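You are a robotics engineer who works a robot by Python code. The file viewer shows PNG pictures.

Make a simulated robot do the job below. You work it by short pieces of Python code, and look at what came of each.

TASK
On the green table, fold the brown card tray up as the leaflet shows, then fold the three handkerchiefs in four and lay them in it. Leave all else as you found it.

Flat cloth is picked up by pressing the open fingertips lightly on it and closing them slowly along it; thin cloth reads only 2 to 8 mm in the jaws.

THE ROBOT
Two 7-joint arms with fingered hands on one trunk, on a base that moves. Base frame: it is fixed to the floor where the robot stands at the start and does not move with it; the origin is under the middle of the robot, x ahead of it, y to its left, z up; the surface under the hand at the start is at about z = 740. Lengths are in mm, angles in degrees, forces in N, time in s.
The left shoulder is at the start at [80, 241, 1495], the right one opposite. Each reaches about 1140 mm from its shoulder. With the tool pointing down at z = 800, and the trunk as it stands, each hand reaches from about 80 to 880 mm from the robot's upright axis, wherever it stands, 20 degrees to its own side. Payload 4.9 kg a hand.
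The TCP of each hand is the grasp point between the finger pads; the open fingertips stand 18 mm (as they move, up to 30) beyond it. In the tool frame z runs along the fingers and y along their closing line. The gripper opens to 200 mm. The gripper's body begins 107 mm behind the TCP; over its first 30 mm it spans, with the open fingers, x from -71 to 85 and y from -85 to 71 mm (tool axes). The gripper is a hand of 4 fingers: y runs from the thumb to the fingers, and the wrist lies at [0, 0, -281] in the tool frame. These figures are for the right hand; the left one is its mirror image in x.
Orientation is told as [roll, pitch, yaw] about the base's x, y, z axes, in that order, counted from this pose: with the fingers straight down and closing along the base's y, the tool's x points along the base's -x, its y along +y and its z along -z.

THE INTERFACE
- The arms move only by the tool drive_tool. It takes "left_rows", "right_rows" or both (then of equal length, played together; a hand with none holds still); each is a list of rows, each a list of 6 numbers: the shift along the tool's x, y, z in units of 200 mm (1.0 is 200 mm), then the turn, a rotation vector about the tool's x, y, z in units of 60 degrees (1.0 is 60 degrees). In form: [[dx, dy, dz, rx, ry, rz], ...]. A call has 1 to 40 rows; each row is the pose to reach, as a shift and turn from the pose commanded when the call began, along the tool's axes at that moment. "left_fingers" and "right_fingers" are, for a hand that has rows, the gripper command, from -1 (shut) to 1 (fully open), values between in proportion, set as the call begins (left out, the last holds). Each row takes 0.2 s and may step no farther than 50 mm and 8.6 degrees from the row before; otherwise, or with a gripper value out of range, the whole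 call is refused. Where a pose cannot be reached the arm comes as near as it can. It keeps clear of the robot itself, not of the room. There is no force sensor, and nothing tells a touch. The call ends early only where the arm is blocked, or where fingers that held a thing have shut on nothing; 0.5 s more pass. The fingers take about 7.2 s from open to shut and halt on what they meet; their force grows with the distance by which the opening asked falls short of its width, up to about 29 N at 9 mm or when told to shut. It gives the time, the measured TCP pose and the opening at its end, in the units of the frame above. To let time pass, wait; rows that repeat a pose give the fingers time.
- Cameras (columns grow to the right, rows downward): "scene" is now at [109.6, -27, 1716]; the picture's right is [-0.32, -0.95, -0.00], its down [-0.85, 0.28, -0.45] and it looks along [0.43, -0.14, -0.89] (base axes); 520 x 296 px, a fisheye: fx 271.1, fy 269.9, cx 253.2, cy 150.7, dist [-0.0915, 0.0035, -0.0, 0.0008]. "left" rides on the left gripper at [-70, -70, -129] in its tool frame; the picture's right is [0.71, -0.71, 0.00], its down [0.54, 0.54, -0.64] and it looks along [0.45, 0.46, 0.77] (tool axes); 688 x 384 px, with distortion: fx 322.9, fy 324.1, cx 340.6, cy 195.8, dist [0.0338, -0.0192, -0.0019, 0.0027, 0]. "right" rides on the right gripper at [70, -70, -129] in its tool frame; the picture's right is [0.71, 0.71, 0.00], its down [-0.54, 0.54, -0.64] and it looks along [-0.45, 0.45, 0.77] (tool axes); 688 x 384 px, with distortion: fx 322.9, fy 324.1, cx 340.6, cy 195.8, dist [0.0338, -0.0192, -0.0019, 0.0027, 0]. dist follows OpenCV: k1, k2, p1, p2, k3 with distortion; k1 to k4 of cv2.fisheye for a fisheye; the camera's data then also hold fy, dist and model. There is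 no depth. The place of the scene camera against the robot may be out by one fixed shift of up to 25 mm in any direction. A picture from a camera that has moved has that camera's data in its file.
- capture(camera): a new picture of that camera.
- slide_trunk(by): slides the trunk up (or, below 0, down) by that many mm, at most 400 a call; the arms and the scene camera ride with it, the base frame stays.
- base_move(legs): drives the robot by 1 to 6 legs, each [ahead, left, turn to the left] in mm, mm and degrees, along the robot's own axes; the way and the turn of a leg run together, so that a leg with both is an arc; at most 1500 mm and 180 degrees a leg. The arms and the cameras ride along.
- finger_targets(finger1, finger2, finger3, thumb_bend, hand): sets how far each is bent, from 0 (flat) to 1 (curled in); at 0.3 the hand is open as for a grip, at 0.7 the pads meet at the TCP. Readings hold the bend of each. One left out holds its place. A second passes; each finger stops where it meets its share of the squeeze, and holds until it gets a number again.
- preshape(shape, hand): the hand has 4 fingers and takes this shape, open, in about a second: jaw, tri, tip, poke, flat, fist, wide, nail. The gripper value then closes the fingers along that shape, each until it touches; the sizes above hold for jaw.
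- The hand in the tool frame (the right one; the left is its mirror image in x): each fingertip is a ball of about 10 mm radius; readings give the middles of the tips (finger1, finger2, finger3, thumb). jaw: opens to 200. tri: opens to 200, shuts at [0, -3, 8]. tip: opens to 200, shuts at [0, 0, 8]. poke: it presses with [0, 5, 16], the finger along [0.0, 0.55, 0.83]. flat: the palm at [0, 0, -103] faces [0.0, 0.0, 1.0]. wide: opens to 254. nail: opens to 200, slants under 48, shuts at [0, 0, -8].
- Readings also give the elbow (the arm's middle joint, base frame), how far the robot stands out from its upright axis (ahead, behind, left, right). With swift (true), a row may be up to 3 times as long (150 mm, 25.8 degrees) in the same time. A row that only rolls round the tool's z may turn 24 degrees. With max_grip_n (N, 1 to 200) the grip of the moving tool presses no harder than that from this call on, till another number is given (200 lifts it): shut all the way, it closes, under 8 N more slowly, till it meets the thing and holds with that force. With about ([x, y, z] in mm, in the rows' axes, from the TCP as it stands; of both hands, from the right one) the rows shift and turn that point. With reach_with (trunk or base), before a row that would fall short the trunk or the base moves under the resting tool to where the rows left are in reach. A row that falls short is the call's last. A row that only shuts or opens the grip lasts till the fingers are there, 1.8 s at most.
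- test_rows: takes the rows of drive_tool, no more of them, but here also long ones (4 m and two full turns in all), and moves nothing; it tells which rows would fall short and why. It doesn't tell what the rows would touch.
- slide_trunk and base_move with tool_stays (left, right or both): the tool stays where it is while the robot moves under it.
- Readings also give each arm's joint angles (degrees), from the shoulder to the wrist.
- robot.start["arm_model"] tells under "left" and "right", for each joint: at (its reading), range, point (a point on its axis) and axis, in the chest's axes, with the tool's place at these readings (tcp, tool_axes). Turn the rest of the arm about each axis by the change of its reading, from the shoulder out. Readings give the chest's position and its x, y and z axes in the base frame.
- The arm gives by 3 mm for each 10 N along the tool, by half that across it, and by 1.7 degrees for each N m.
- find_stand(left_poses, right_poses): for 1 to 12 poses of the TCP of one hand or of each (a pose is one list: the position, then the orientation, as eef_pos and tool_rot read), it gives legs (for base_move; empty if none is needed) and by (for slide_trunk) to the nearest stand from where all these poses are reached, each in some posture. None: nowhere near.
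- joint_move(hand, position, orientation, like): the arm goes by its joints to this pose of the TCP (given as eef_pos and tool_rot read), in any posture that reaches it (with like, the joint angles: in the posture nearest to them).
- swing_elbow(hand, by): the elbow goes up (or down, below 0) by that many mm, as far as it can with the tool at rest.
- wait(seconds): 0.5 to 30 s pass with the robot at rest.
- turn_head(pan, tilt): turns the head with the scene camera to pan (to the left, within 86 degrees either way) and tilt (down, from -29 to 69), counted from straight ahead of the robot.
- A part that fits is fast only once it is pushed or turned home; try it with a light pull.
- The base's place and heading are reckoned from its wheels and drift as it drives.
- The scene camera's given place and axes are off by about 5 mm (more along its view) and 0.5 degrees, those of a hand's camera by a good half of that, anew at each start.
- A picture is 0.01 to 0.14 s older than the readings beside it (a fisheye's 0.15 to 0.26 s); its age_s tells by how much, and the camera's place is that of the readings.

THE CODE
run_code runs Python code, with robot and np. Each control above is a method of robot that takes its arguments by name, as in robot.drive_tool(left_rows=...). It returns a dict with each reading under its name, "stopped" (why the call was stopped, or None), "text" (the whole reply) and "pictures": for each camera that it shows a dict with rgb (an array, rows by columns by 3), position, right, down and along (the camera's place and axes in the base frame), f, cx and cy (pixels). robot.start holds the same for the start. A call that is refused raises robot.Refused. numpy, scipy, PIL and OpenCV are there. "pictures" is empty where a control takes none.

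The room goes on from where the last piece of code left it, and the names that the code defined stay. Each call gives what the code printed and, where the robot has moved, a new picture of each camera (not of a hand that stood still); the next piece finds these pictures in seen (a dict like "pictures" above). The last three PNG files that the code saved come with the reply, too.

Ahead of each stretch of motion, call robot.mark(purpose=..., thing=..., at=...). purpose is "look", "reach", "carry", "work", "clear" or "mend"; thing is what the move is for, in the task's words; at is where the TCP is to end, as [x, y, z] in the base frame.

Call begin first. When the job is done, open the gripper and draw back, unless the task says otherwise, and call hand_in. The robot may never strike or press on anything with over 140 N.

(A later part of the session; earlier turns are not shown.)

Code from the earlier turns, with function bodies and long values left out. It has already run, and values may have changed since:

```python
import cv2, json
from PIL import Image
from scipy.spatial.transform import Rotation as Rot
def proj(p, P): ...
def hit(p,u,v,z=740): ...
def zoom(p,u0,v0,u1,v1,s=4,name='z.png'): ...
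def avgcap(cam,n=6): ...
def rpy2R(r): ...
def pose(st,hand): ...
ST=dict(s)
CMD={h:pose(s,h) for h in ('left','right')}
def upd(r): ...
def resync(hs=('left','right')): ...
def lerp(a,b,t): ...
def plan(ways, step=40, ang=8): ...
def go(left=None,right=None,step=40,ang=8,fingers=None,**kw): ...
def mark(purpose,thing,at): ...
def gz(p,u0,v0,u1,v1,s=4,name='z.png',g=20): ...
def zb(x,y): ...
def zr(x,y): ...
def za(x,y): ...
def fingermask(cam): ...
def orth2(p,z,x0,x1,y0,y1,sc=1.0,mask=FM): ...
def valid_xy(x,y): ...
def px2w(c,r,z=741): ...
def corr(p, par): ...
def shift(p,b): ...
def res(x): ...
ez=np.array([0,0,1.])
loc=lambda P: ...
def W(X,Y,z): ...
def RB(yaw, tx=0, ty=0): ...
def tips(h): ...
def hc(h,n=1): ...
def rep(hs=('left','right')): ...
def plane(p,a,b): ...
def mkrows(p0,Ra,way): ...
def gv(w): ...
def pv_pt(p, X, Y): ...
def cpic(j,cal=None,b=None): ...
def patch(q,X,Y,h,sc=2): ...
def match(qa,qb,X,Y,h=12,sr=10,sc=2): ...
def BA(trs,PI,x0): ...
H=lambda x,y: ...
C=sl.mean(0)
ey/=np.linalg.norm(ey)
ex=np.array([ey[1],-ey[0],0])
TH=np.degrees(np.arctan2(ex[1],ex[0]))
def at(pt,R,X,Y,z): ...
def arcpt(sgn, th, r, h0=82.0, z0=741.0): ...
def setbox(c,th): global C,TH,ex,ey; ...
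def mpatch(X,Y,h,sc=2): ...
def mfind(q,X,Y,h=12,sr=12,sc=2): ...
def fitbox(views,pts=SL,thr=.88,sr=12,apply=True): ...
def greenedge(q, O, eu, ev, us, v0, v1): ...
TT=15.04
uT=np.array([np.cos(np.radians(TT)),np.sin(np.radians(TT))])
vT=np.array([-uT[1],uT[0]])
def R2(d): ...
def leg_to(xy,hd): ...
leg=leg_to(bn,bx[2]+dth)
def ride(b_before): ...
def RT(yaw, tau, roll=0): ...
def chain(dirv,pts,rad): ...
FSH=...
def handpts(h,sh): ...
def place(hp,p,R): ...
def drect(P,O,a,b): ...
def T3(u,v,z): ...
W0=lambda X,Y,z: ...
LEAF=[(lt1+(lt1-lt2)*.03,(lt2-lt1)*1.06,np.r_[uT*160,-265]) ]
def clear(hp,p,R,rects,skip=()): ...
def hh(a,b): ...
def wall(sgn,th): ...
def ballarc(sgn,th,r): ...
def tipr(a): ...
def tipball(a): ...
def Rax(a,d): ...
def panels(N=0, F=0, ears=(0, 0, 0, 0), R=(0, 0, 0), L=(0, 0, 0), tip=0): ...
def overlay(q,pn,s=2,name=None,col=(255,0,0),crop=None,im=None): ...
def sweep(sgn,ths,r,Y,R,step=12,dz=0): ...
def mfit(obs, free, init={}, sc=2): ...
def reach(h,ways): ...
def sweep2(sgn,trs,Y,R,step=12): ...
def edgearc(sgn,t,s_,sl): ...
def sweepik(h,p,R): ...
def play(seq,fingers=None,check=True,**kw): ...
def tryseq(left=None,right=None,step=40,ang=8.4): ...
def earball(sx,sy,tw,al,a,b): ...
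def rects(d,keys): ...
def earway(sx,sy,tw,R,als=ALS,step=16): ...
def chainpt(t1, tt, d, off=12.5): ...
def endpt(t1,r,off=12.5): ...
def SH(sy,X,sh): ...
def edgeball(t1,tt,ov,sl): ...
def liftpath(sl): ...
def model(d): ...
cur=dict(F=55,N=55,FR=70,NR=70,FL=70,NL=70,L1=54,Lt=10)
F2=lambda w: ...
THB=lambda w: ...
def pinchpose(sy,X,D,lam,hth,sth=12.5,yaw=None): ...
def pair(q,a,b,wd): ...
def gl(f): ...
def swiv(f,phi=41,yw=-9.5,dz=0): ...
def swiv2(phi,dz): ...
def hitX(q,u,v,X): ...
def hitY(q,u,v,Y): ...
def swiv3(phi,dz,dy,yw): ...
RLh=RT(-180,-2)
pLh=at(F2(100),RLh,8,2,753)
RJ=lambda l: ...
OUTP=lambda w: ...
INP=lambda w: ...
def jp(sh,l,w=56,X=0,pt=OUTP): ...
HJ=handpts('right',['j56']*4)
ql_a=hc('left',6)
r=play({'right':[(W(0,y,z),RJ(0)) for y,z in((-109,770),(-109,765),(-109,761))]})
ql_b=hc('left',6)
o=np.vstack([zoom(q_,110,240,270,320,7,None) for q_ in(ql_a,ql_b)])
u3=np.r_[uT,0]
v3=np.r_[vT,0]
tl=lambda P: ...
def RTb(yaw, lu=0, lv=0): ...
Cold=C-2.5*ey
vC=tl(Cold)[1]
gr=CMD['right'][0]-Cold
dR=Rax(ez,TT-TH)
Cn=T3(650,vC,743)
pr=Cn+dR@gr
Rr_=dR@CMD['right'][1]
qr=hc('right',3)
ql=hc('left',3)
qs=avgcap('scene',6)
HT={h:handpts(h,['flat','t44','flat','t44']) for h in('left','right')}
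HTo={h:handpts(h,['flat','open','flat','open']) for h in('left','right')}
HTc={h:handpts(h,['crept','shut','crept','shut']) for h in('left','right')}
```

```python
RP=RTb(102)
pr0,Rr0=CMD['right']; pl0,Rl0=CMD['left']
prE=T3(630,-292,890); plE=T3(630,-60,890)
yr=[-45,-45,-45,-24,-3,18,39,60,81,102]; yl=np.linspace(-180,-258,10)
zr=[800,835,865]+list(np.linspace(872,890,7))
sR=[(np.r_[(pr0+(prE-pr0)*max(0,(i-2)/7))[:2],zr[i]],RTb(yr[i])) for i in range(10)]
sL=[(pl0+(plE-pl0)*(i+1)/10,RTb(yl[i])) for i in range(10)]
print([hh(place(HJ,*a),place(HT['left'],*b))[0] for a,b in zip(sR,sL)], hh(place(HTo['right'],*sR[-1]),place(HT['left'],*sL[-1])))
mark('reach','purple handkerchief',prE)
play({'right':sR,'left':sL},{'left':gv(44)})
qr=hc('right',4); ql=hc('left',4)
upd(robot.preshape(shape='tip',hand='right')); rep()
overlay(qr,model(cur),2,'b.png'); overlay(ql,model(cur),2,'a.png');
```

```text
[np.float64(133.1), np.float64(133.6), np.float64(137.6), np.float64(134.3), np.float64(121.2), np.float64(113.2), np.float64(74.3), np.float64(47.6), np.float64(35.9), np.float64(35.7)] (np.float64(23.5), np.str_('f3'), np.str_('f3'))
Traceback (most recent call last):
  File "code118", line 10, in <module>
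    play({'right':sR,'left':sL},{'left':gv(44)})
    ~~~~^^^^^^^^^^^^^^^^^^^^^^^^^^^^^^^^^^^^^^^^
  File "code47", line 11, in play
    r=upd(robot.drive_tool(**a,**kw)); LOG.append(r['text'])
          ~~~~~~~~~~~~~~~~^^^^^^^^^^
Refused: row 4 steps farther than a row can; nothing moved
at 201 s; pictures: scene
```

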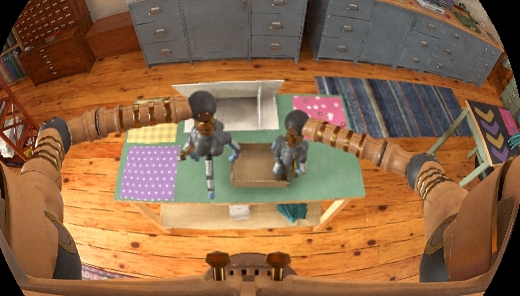

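```python
yr=[-45,-45]+list(np.linspace(-45,102,19)[1:]); n=len(yr); yl=np.linspace(-180,-258,n+1)[1:]
zr=[800,832]+list(np.linspace(850,890,18))
sR=[(np.r_[(pr0+(prE-pr0)*max(0,(i-1)/(n-2)))[:2],zr[i]],RTb(yr[i])) for i in range(n)]
sL=[(pl0+(plE-pl0)*(i+1)/n,RTb(yl[i])) for i in range(n)]
print(min(hh(place(HJ,*a),place(HT['left'],*b))[0] for a,b in zip(sR,sL)))
play({'right':sR,'left':sL},{'left':gv(44)})
qr=hc('right',4); ql=hc('left',4)
upd(robot.preshape(shape='tip',hand='right')); rep()
overlay(qr,model(cur),2,'b.png'); overlay(ql,model(cur),2,'a.png');
```

```text
35.3
left tcp [-20.6 161.8 890.8] cmd [-20.  161.1 890. ] rot [0.0, -0.2, 117.0] w 44.5 bend [0.0, 0.62, 0.0, 0.61] 
   tool tips [[-146.2, -0.1, -14.1], [-0.1, 30.3, 7.9], [145.8, 0.3, -13.4], [-0.1, -31.8, 8.6]] 
   box tips [[-50.8, 304.8, 905.4], [-50.3, 155.7, 882.9], [9.3, 19.1, 903.7], [10.5, 168.6, 882.2]] 
   q [37.8, 76.0, -122.4, 107.7, 64.2, -65.2, -86.4] elb [437.0, 425.0, 1365.0]
right tcp [-19.8 -71.3 889.4] cmd [-20.  -70.9 890. ] rot [0.3, 0.0, 116.7] w 191.2 bend [0.0, 0.3, 0.0, 0.32] 
   tool tips [[140.6, -0.1, -9.1], [0.5, 107.9, 8.4], [-139.6, 0.3, -7.6], [0.0, -108.7, 9.5]] 
   box tips [[8.8, -208.9, 898.5], [-125.4, -93.6, 881.6], [-48.2, 65.4, 897.0], [86.6, -49.3, 879.3]] 
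   q [34.0, 78.5, -124.1, 105.8, 67.2, -61.8, -112.2] elb [670.0, -477.0, 1383.0]
at 207 s; pictures: scene, right, left, b.png, a.png
```

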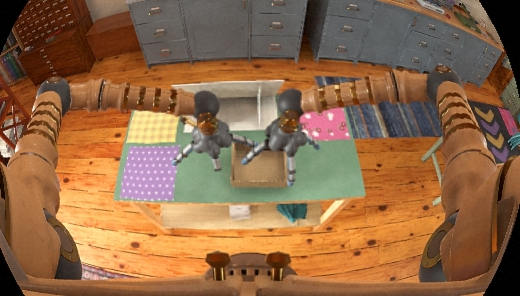

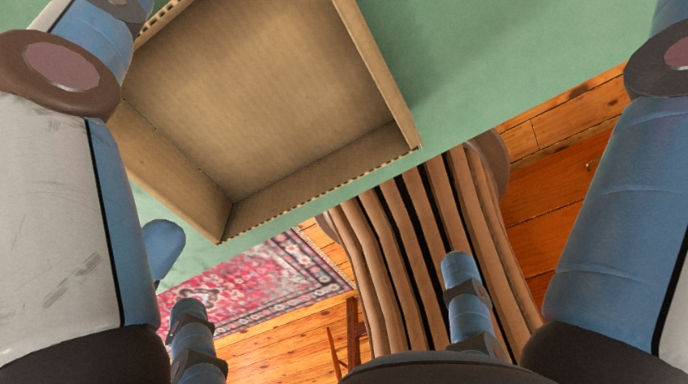

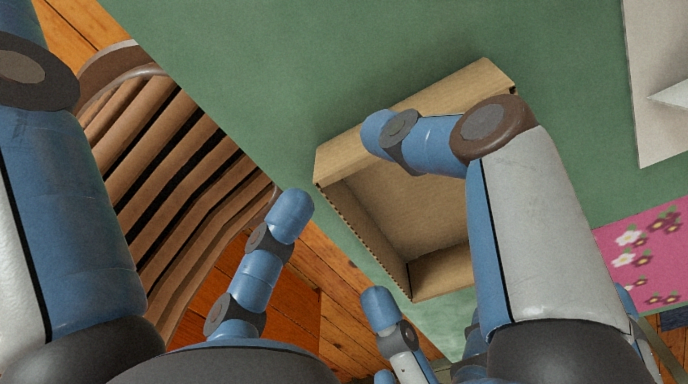

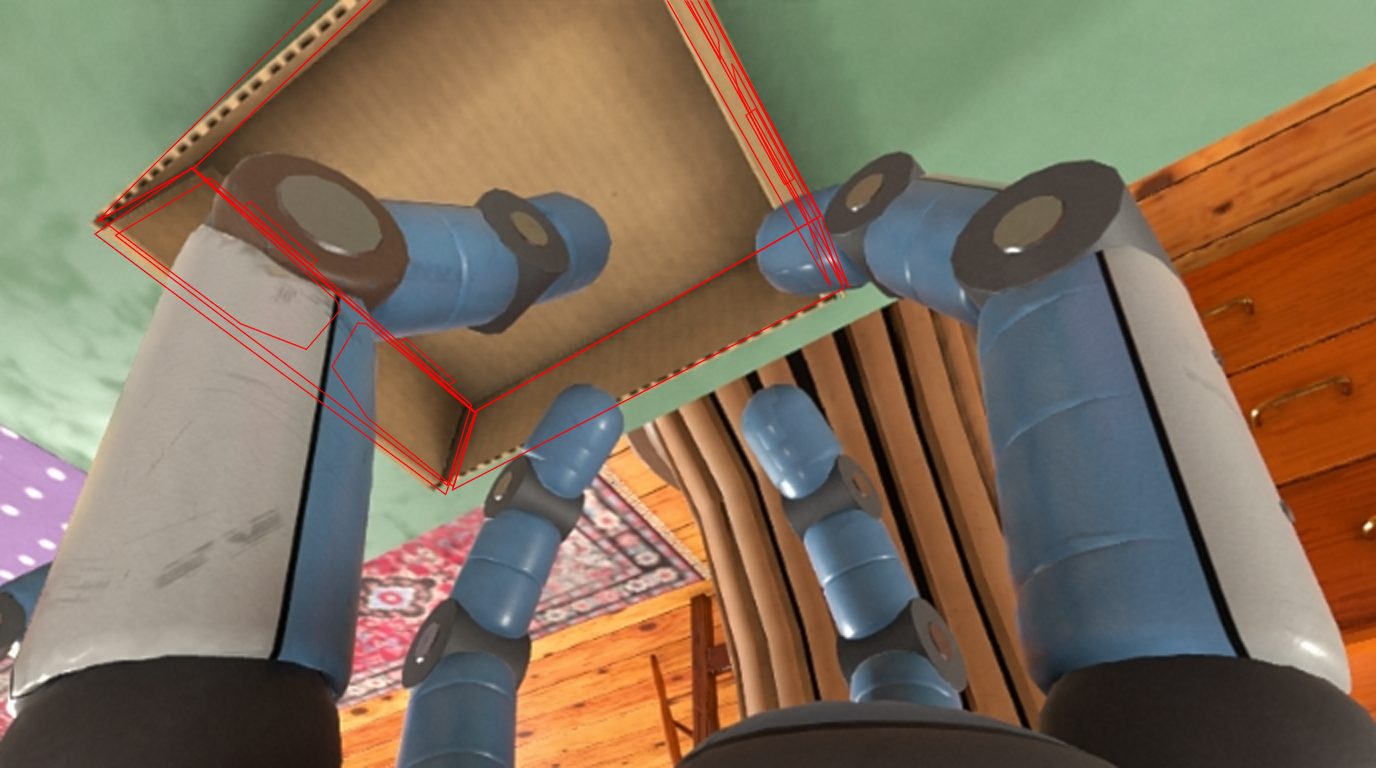

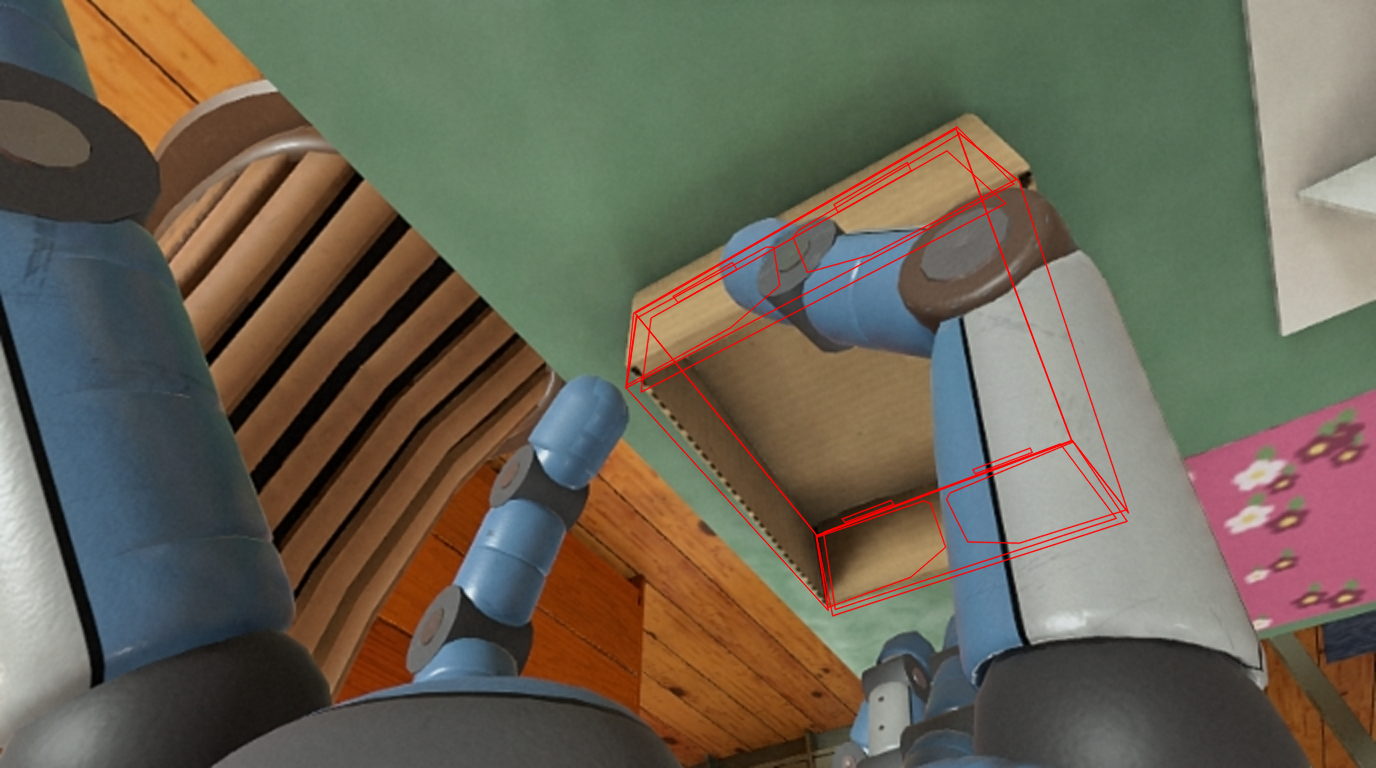

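```python
print({h:[j['range'] for j in robot.start['arm_model'][h]['joints']] if 'joints' in robot.start['arm_model'][h] else robot.start['arm_model'][h].keys() for h in('left','right')})
qr=hc('right',8); ql=hc('left',8)
def bright(o,k=1.8): return np.clip(o.astype(float)*k,0,255).astype(np.uint8)
Image.fromarray(bright(zoom(qr,100,60,270,250,6,None),1.5)).save('a.png'); Image.fromarray(bright(zoom(ql,395,220,480,310,9,None),2.2)).save('b.png'); gz(qr,60,0,440,260,3,'c.png')
```

```text
{'left': dict_keys(['at', 'range', 'point', 'axis', 'slides', 'tcp', 'tool_axes']), 'right': dict_keys(['at', 'range', 'point', 'axis', 'slides', 'tcp', 'tool_axes'])}
at 207 s; pictures: a.png, b.png, c.png
```

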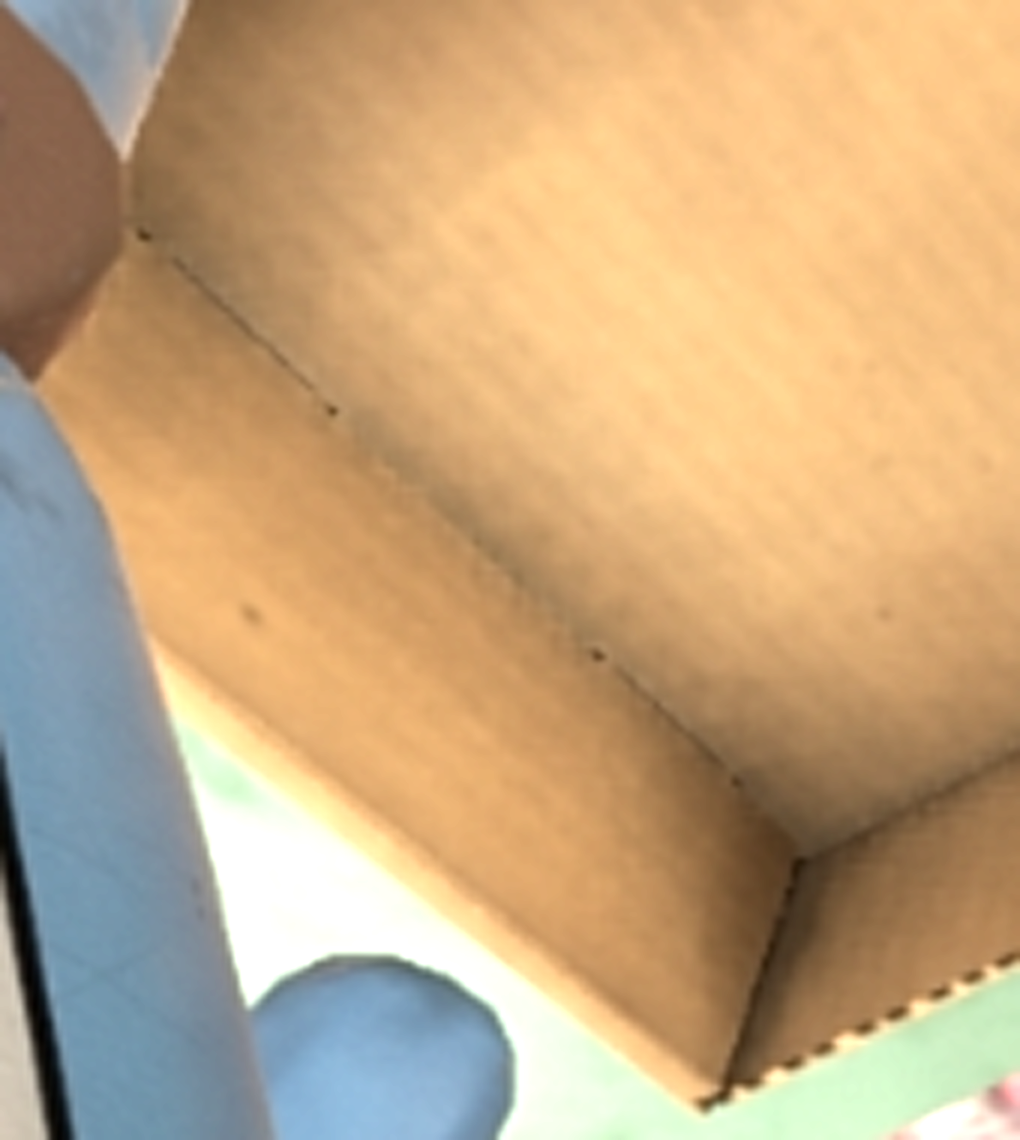

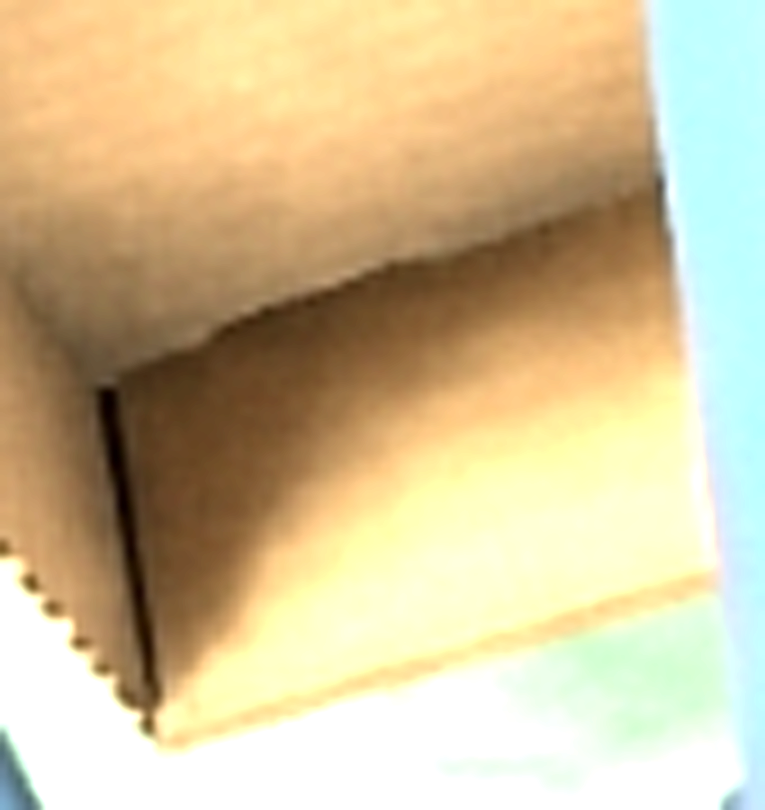

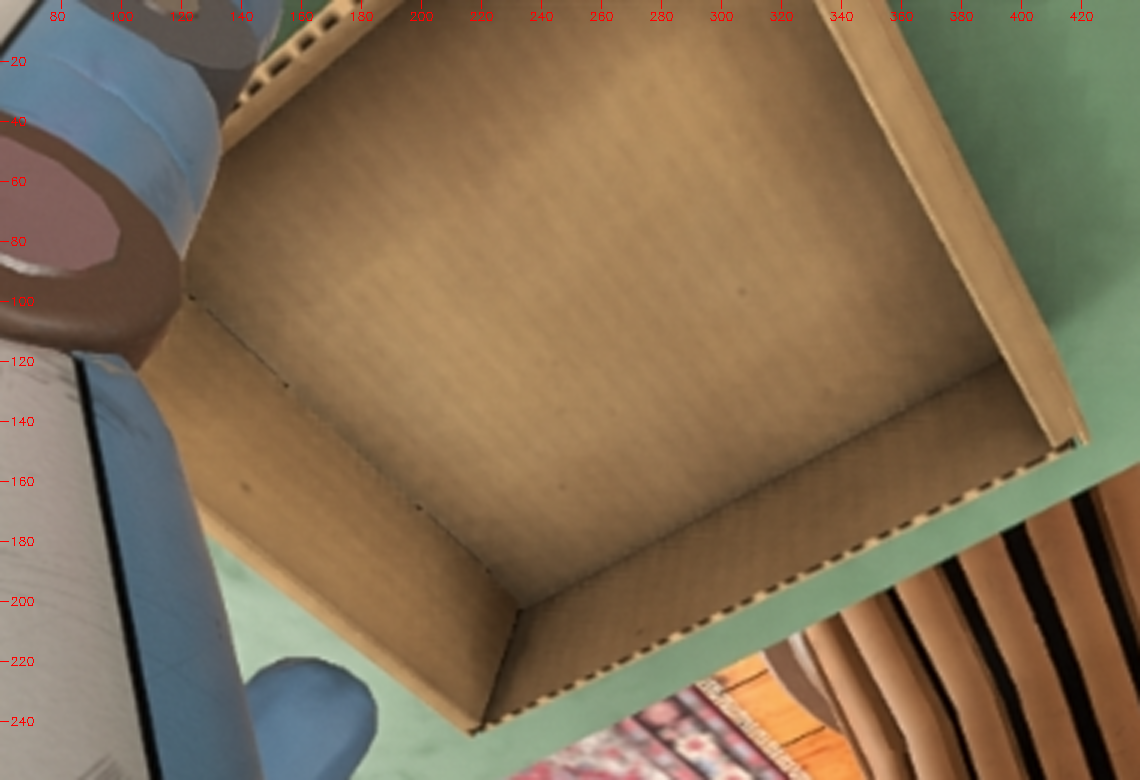

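```python
print(robot.start['arm_model']['right']['range'],robot.start['arm_model']['left']['range'])
print([loc(hit(qr,u,v,743)) for u,v in((123.5,98.5),(155,128),(199,168.5),(222.4,190))])
gz(qr,390,120,440,160,18,'a.png'); gz(qr,310,0,380,40,14,'b.png')
print('inner edge',[loc(hit(qr,u,v,802)) for u,v in((332,0),(371,75),(410.3,148))],'outer edge',[loc(hit(qr,u,v,801)) for u,v in((356,0),(389,72),(423,146))])
print(loc(qr['position']))
```

```text
[[-107.0, 107.0], [-66.0, 124.0], [-147.0, 147.0], [2.0, 147.0], [-164.0, 164.0], [-115.0, 115.0], [-172.0, 172.0]] [[-107.0, 107.0], [-66.0, 124.0], [-147.0, 147.0], [2.0, 147.0], [-164.0, 164.0], [-115.0, 115.0], [-172.0, 172.0]]
[array([ 62.3,  98.7, 743. ]), array([ 29.5, 100.3, 743. ]), array([-23.9, 102.4, 743. ]), array([-56.9, 103.7, 743. ])]
inner edge [array([  31.4, -101.3,  802. ]), array([-17.2, -99. , 802. ]), array([-81.9, -96.6, 802. ])] outer edge [array([  23.8, -112.5,  801. ]), array([ -22.4, -109.6,  801. ]), array([ -86.3, -105.3,  801. ])]
[  59.  -124.3 1014.6]
at 207 s; pictures: a.png, b.png
```

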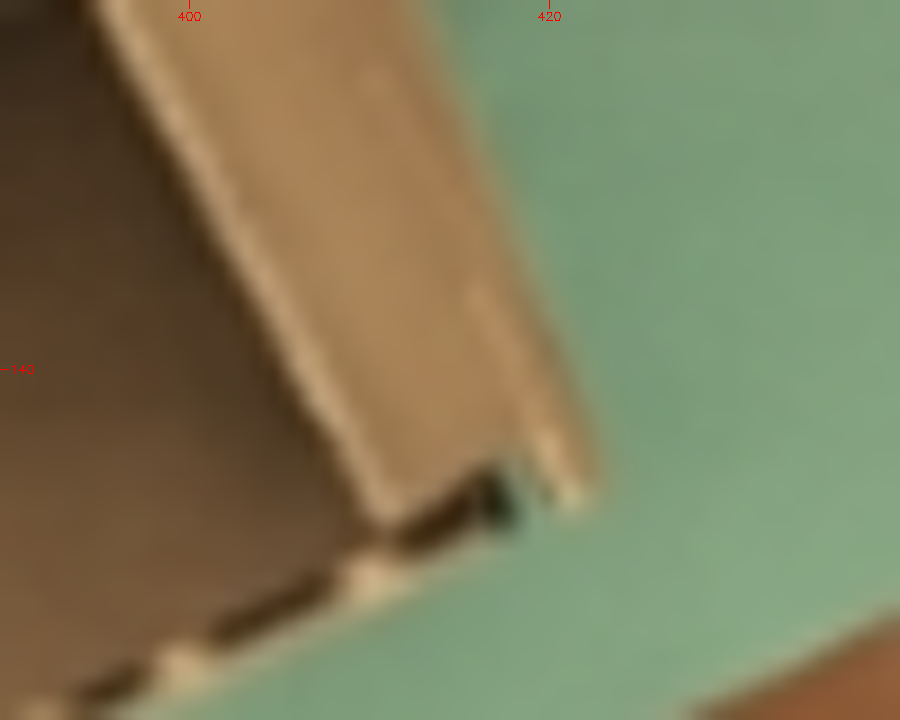

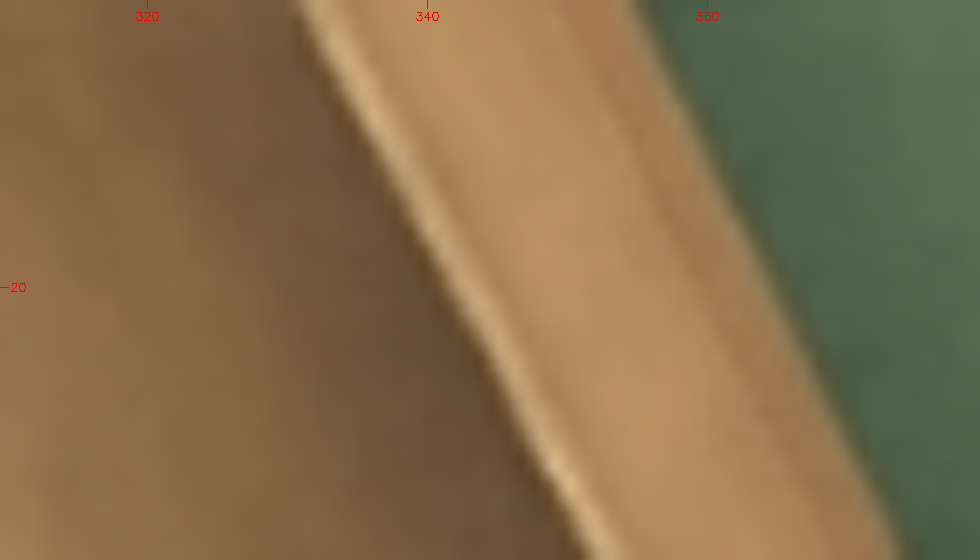

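```python
setbox(C-1.4*ex+1.5*ey,TH-2.4)
a_=CMD['right']; RPs=RB(90)
m_=(W(-18,-103,846),RTb(101)); b_=(W(0,-103.3,828),RPs)
sq=[lerp(a_,m_,(i+1)/7) for i in range(7)]+[lerp(m_,b_,(i+1)/9) for i in range(9)]+[(W(0,-103.3,z),RPs) for z in(821,815,810,810)]
hl=place(HT['left'],*CMD['left']); print([hh(place(HT['right'],*x),hl)[0] for x in sq])
mark('work','brown card tray, right inner wall top',sq[-1][0])
r=play({'right':sq},{'right':gv(100)}); print(r['text'][:40],r['text'][-100:]); rep(['right'])
ql2=hc('left',8); Image.fromarray(np.hstack([bright(zoom(q_,395,220,480,310,7,None),2.2) for q_ in(ql,ql2)])).save('b.png')
```

```text
[np.float64(24.9), np.float64(26.4), np.float64(28.0), np.float64(29.6), np.float64(30.7), np.float64(32.0), np.float64(33.1), np.float64(28.5), np.float64(24.0), np.float64(19.6), np.float64(15.4), np.float64(11.5), np.float64(7.9), np.float64(4.9), np.float64(2.5), np.float64(1.0), np.float64(5.6), np.float64(9.6), np.float64(12.5), np.float64(12.5)]
time: 211.3
left_eef_pos: [622.6, 106.1, 973, 0.2307, -0.0031], [-0.2307, 0.973, -0.0004], [0.0029, 0.0011, 1.0]]
head pan, tilt: [0.0, 59.9]
right tcp [   1.3 -102.1  819.3] cmd [   0.  -103.3  810. ] rot [0.0, -0.1, 102.4] w 101.7 bend [0.0, 0.5, 0.0, 0.5] 
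   tool tips [[145.7, 0.4, -12.9], [0.5, 59.5, 7.3], [-145.8, 0.8, -13.5], [-0.1, -58.8, 8.1]] 
   box tips [[0.3, -247.8, 831.9], [-58.2, -102.3, 812.0], [1.1, 43.7, 833.1], [60.1, -102.2, 811.2]] 
   q [36.0, 71.8, -126.0, 96.6, 63.8, -58.6, -105.1] elb [650.0, -486.0, 1332.0]
at 211 s; pictures: scene, right, b.png
```

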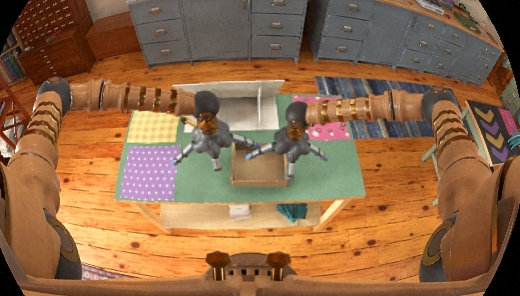

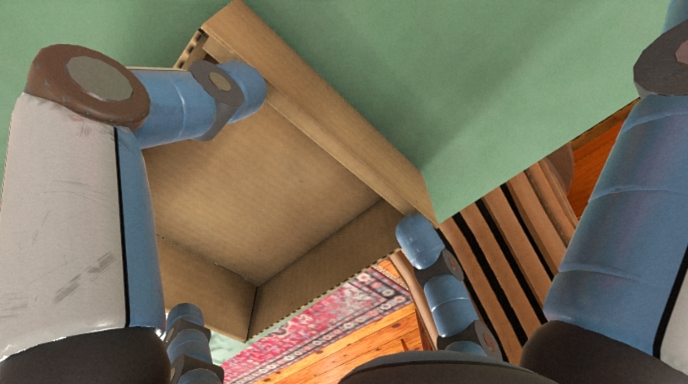

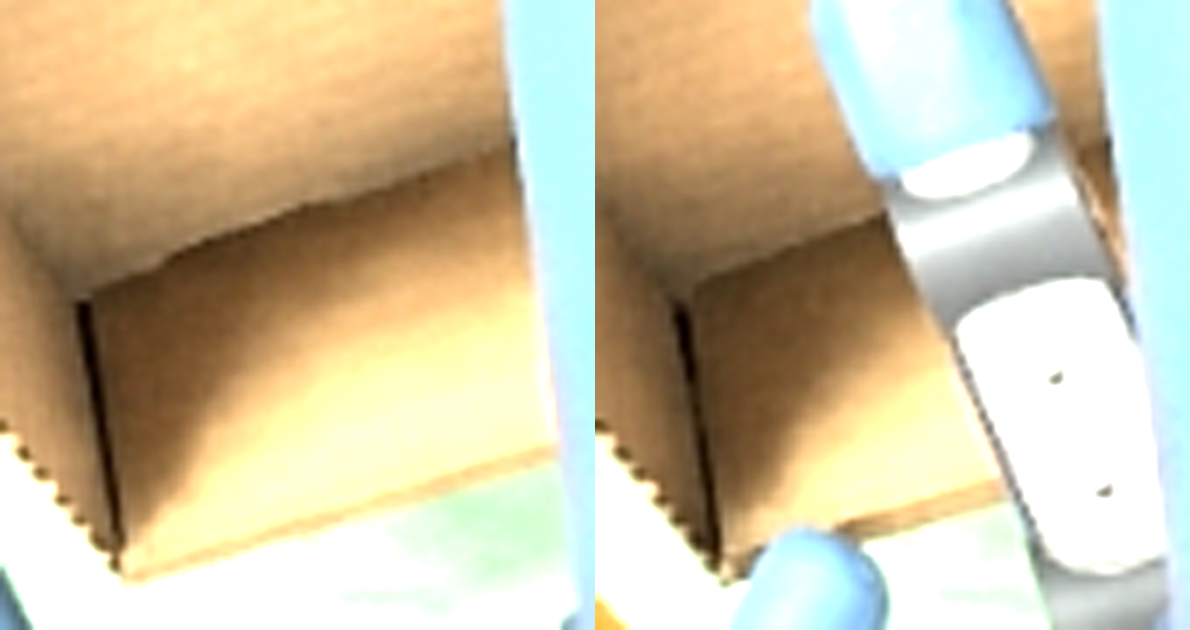

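```python
a_=CMD['right']; al=CMD['left']
m_=(W(-6,-108,832),RB(93)); b_=(T3(628,-280,862),RP); bl=(T3(628,-48,875),RP)
sR=[(W(0,-103.3,820),RPs),m_]+[lerp(m_,b_,(i+1)/3) for i in range(3)]
sL=[lerp(al,(T3(630,-40,892),RP),(i+1)/2) for i in range(2)]+[lerp((T3(630,-40,892),RP),bl,(i+1)/3) for i in range(3)]
cl=[hh(place(HT['right'],*x),place(HT['left'],*y))[0] for x,y in zip(sR,sL)]; print(cl); assert min(cl)>8
mark('reach','purple handkerchief',T3(646,150,862))
play({'right':sR,'left':sL},{'right':gv(44)})
qr=hc('right',6); Image.fromarray(bright(zoom(qr,60,0,440,300,3,None),1.3)).save('c.png')
leg=leg_to(T3(95,250,0)[:2],TT); print(leg)
r=upd(robot.base_move(legs=[leg])); resync(); print(r['stopped'],ST['robot x, y, heading'],tl(np.r_[ST['robot x, y, heading'][:2],0]))
def rt(hs=('left','right')):
    for h in hs:
        p,R=pose(ST,h); print(h,'tcp',tl(p),'cmd',tl(CMD[h][0]),'w',ST[h+'_width'],'bend',ST[h+'_bend'],'tips',[tl(p+R@np.array(t)).tolist() for t in ST[h+'_fingertips']],'q',ST[h+'_joint angles'])
rt()
```

```text
[np.float64(13.3), np.float64(22.8), np.float64(14.6), np.float64(19.1), np.float64(23.5)]
STOPPED: stopped in row 5 (right hand): the held thing left the tool; the commanded pose is now the measured one
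Traceback (most recent call last):
  File "code123", line 7, in <module>
    play({'right':sR,'left':sL},{'right':gv(44)})
    ~~~~^^^^^^^^^^^^^^^^^^^^^^^^^^^^^^^^^^^^^^^^^
  File "code47", line 13, in play
    resync(seq.keys()); raise RuntimeError(r['text'])
                        ^^^^^^^^^^^^^^^^^^^^^^^^^^^^^
RuntimeError: time: 212.5
left_eef_pos: [618.8, 120.3, 881.4]
left_tool_rot: [0.0, -0.2, 117.0]
left_width: 44.5
left_shape: tip
left_bend: [0.0, 0.62, 0.0, 0.61]
left_fingertips: [[-146.2, -0.1, -14.1], [-0.1, 30.3, 7.9], [145.8, 0.3, -13.4], [-0.1, -31.8, 8.6]]
left_joint angles: [39.4, 75.7, -123.5, 107.5, 63.5, -64.3, -87.6]
left_elbow: [428.0, 432.0, 1361.0]
right_eef_pos: [687.2, -121.0, 851.8]
right_tool_rot: [-0.2, 0.1, 113.2]
right_width: 40.3
right_shape: tip
right_bend: [0.0, 0.67, 0.0, 0.63]
right_fingertips: [[142.6, 0.0, -10.9], [0.3, 23.3, 2.8], [-143.7, -1.1, -11.5], [-0.1, -22.9, 4.7]]
right_joint angles: [33.6, 75.4, -126.0, 102.1, 64.4, -59.8, -109.4]
right_elbow: [664.0, -472.0, 1358.0]
left joints allow a turn about the tool's z of: [100.0, -320.0]
right joints allow a turn about the tool's z of: [340.0, -70.0]
trunk travel left (down, up): [-512.0, 328.0]
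robot x, y, heading: [119.0, -136.3, 13.4]
stands out: [660.0, 300.0, 570.0, 540.0]
chest position: [126.0, -137.5, 1494.2]
chest axes: [[0.973, 0.2307, -0.0051], [-0.2307, 0.973, -0.0005], [0.0049, 0.0017, 1.0]]
head pan, tilt: [0.0, 59.9]
stopped in row 5 (right hand): the held thing left the tool; the commanded pose is now the measured one
at 212 s; pictures: scene, right, left
```

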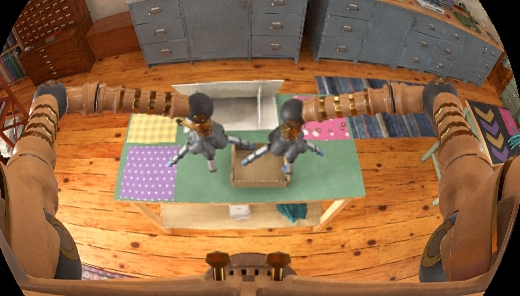

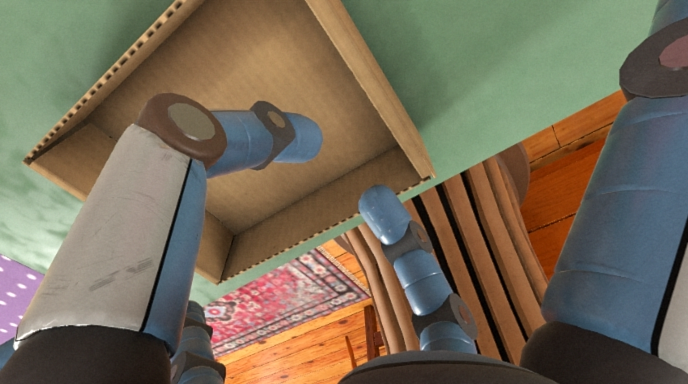

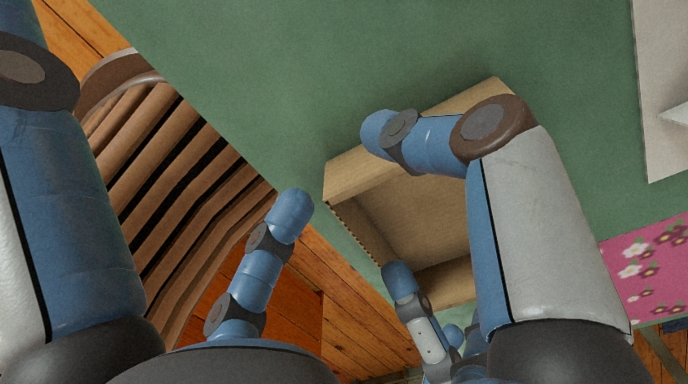

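```python
go(right=[(T3(628,-280,864),RP)],left=[(T3(628,-48,875),RP)],fingers={'right':gv(46)})
qr=hc('right',6); Image.fromarray(bright(zoom(qr,20,0,460,300,3,None),1.2)).save('c.png')
leg=leg_to(T3(95,250,0)[:2],TT); print(leg)
r=upd(robot.base_move(legs=[leg])); resync(); print(r['stopped'],ST['robot x, y, heading'],tl(np.r_[ST['robot x, y, heading'][:2],0]))
def rt(hs=('left','right')):
    for h in hs:
        p,R=pose(ST,h); print(h,'tcp',tl(p),'cmd',tl(CMD[h][0]),'w',ST[h+'_width'],'bend',ST[h+'_bend'],'\n  tips',[tl(p+R@np.array(t)).tolist() for t in ST[h+'_fingertips']],'\n  q',ST[h+'_joint angles'],ST[h+'_tool_rot'])
rt(); print(ST['right_fingertips'])
```

```text
[9.540186951215835, 412.68953117448734, 1.6399999999999988]
None [21.6, 277.5, 15.8] [ 92.9 262.4   0. ]
left tcp [635.8 397.8 876.7] cmd [635.8 397.8 876.7] w 44.5 bend [0.0, 0.62, 0.0, 0.61] 
  tips [[599.9, 539.5, 891.3], [606.4, 390.5, 868.8], [671.5, 256.4, 889.6], [666.6, 405.8, 868.1]] 
  q [40.4, 75.4, -124.3, 108.8, 61.9, -63.9, -86.7] [0.0, -0.2, 119.3]
right tcp [645.  165.9 865.4] cmd [645.  165.9 865.4] w 45.7 bend [0.0, 0.61, 0.0, 0.61] 
  tips [[680.4, 25.5, 878.9], [612.7, 157.0, 857.4], [608.8, 307.8, 878.1], [676.4, 173.7, 857.3]] 
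  q [31.7, 76.5, -125.2, 104.9, 64.0, -61.5, -109.2] [-0.2, 0.0, 119.3]
[[144.8, 0.3, -13.5], [0.6, 33.6, 7.9], [-146.5, 0.1, -12.7], [0.2, -32.3, 8.2]]
at 217 s; pictures: scene, right, left, c.png
```

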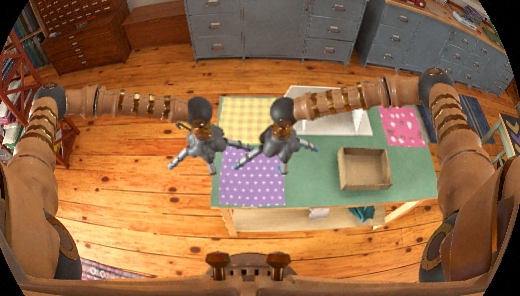

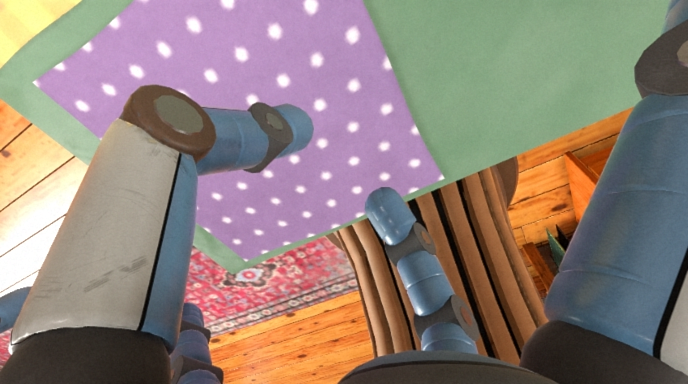

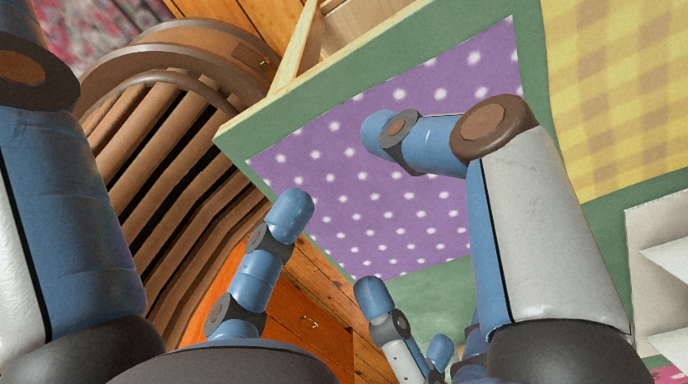

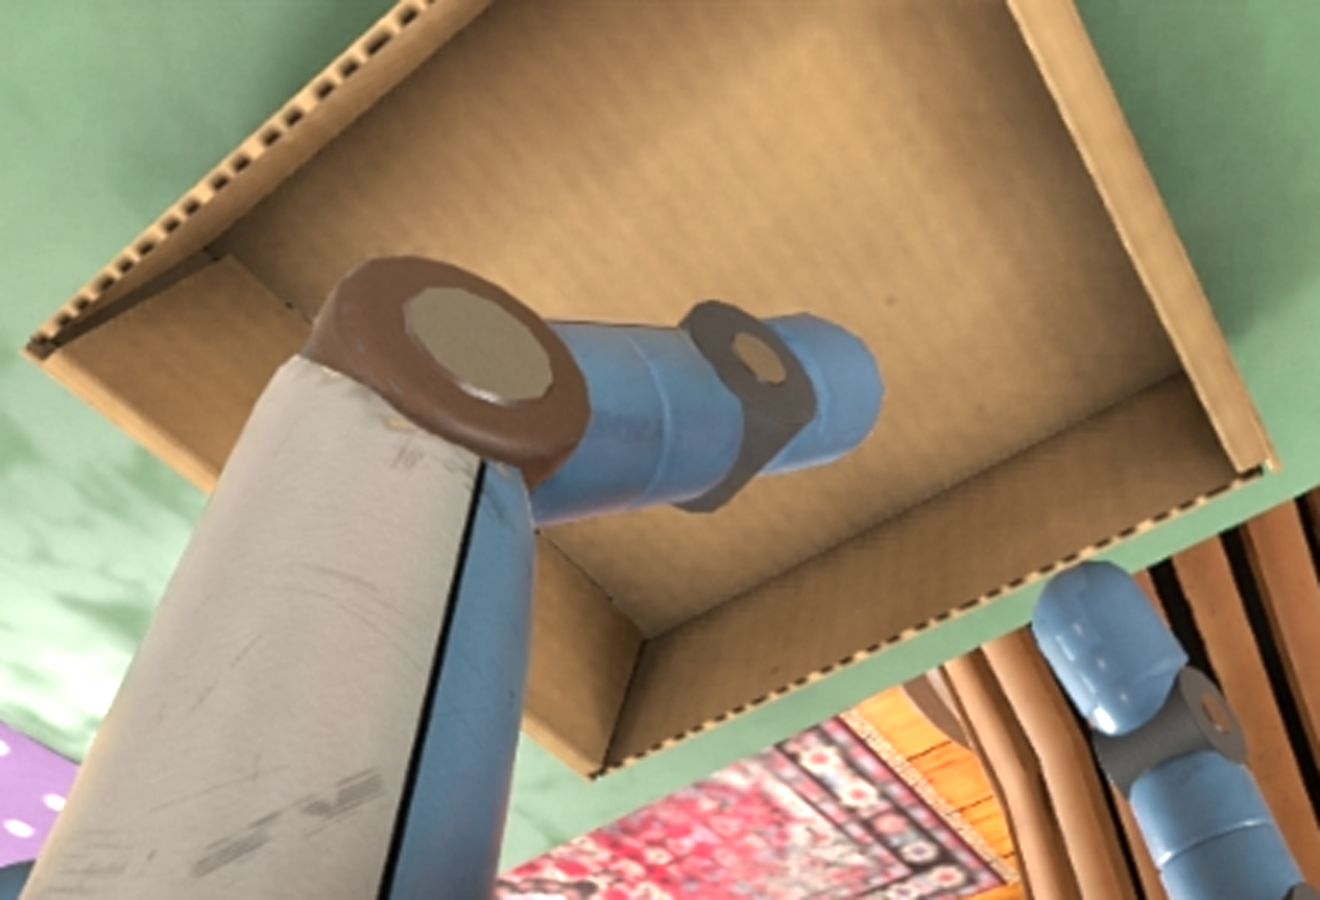

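```python
def tview(q,u0,u1,v0,v1,z=741.5,s=2.5,grid=50,name=None):
    # top view in table axes: up = +u, left = +v
    Hh=int((u1-u0)*s); Ww=int((v1-v0)*s)
    U=u1-(np.arange(Hh)+.5)/s; V=v1-(np.arange(Ww)+.5)/s
    P=U[:,None,None]*u3+V[None,:,None]*v3+np.array([0,0,z])
    uv=proj(q,P).astype(np.float32); o=cv2.remap(np.ascontiguousarray(q['rgb']),uv[...,0],uv[...,1],cv2.INTER_CUBIC)
    if grid:
        g=o.copy()
        us=range(int(np.ceil(u0/grid)*grid),int(u1)+1,grid); vs=range(int(np.ceil(v0/grid)*grid),int(v1)+1,grid)
        for u in us: cv2.line(g,(0,int((u1-u)*s)),(Ww,int((u1-u)*s)),(255,255,255),1)
        for v in vs: cv2.line(g,(int((v1-v)*s),0),(int((v1-v)*s),Hh),(255,255,255),1)
        o=cv2.addWeighted(o,.65,g,.35,0)
        for u in us: cv2.putText(o,str(u),(2,int((u1-u)*s)-2),0,.45,(255,255,0),1)
        for v in vs: cv2.putText(o,str(v),(int((v1-v)*s)+2,12),0,.45,(255,255,0),1)
    if name: Image.fromarray(o).save(name)
    return o
qr=hc('right',4); ql=hc('left',4); qs=avgcap('scene',4)
Image.fromarray(np.hstack([tview(q_,480,830,90,430,s=2.2) for q_ in(ql,qr)])).save('a.png')
print('right',[tl(hit(qr,u,v,741.5)) for u,v in((33,82),(244,263),(445,178))])
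print('left',[tl(hit(ql,u,v,741.5)) for u,v in((246,161),(513,15),(357,282))])
print('table corner',tl(hit(ql,214,137,741)),'edge',tl(hit(qr,630,110,741)),tl(hit(qr,480,169,741)))
```

```text
right [array([764.9, 371.2, 741.5]), array([513. , 379.7, 741.5]), array([513.1, 126. , 741.5])]
left [array([518.8, 377.1, 741.5]), array([769.2, 374. , 741.5]), array([517.7, 148.7, 741.5])]
table corner [510.7 412.1 741. ] edge [502.9 -24.5 741. ] [506.2  94.6 741. ]
at 217 s; pictures: a.png
```

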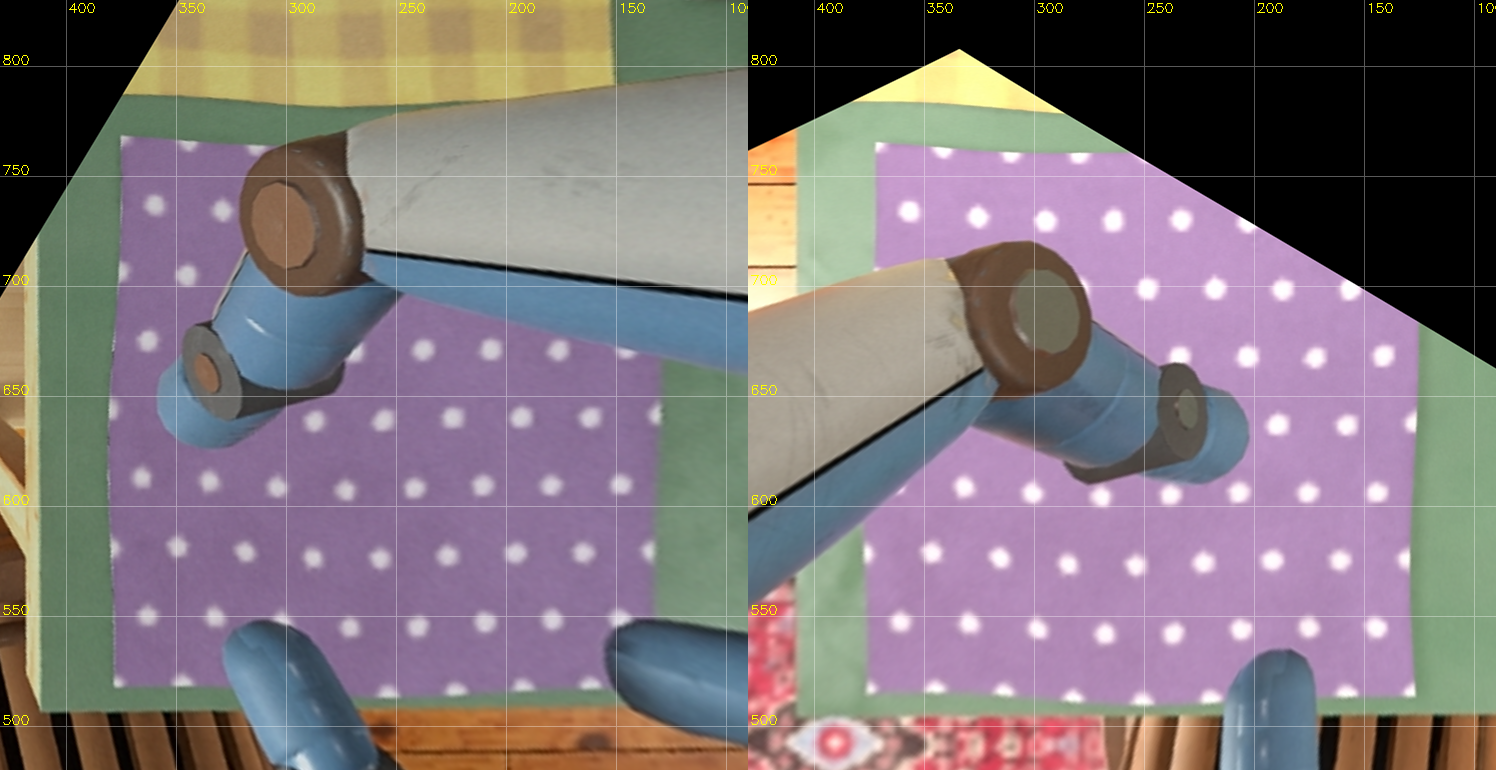

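```python
gL=(642,352.5); gR=(639.5,153)
def both(L,R,step=40,ang=8,fingers=None,chk=None,minc=5,**kw):
    seq=plan({'left':L,'right':R},step,ang)
    H_=chk or HT
    cl=[hh(place(H_['left'],*a),place(H_['right'],*b))[0] for a,b in zip(seq['left'],seq['right'])]
    lf=[min(clear(H_[h],*x,LEAF)[0] for x in seq[h]) for h in seq]
    print('rows',len(cl),'hand gap',min(cl),'leaflet gap',lf); assert min(cl)>minc and min(lf)>12
    return play(seq,fingers,**kw)
mark('reach','purple handkerchief',T3(*gR,758))
both([(T3(*gL,772),RP,35),(T3(*gL,758),RP,5)],[(T3(*gR,772),RP,35),(T3(*gR,758),RP,5)]); rt()
```

```text
rows 7 hand gap 17.0 leaflet gap [np.float64(270.9), np.float64(102.7)]
left tcp [642.  351.8 759.4] cmd [642.  352.5 758. ] w 44.6 bend [0.0, 0.62, 0.0, 0.61] 
  tips [[611.0, 494.6, 773.5], [612.4, 345.4, 751.3], [672.6, 209.2, 772.8], [671.9, 358.7, 752.7]] 
  q [31.6, 64.8, -127.0, 91.9, 57.5, -57.4, -89.6] [-0.3, 0.0, 117.3]
right tcp [639.2 153.2 759.3] cmd [639.5 153.  758. ] w 46.3 bend [0.0, 0.61, 0.0, 0.61] 
  tips [[669.2, 11.4, 772.3], [607.8, 147.2, 751.2], [608.5, 296.4, 772.5], [669.7, 158.3, 752.3]] 
  q [31.1, 67.3, -129.6, 93.1, 58.4, -55.6, -110.9] [-0.2, -0.2, 117.1]
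at 218 s; pictures: scene, right, left
```

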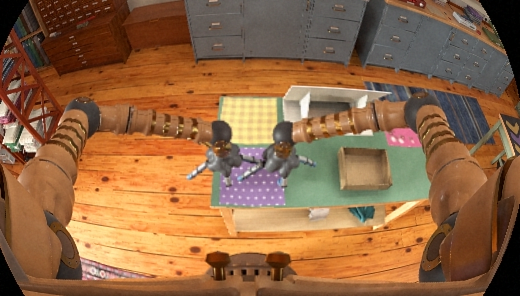

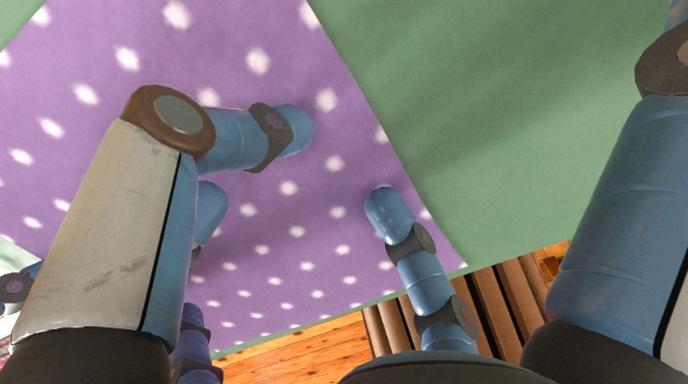

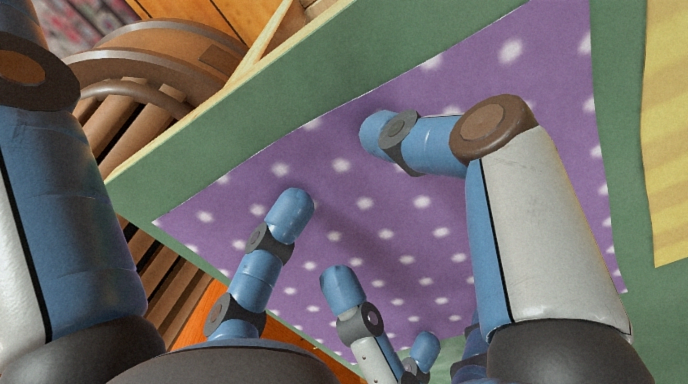

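```python
mark('work','purple handkerchief',T3(*gR,757))
zs=[757.3,757]+[757]*7
r=play({'left':[(T3(*gL,z),RP) for z in zs],'right':[(T3(*gR,z),RP) for z in zs]},{'left':-1,'right':-1}); rt(); print(ST['left_fingertips'],ST['right_fingertips'])
```

```text
left tcp [641.3 351.8 758.2] cmd [642.  352.5 757. ] w 0.4 bend [0.26, 0.71, 0.27, 0.7] 
  tips [[616.6, 464.2, 751.6], [633.8, 349.3, 751.9], [666.1, 239.8, 751.3], [646.0, 353.1, 752.1]] 
  q [31.6, 64.7, -127.0, 91.8, 57.5, -57.3, -89.8] [-0.2, 0.0, 117.3]
right tcp [640.2 153.1 760.4] cmd [639.5 153.  757. ] w 0.0 bend [0.26, 0.7, 0.26, 0.7] 
  tips [[663.6, 39.8, 754.5], [630.5, 152.2, 751.0], [616.1, 266.8, 754.0], [646.4, 154.5, 752.0]] 
  q [31.2, 67.4, -129.6, 93.2, 58.4, -55.5, -110.9] [-0.4, -0.3, 117.1]
[[-115.0, 0.3, 6.6], [0.9, 7.9, 6.3], [114.8, -0.4, 6.9], [-0.2, -4.9, 6.1]] [[115.8, 0.8, 5.3], [-1.1, 9.7, 9.3], [-116.2, -0.2, 7.0], [0.0, -6.3, 8.4]]
at 222 s; pictures: scene, right, left
```

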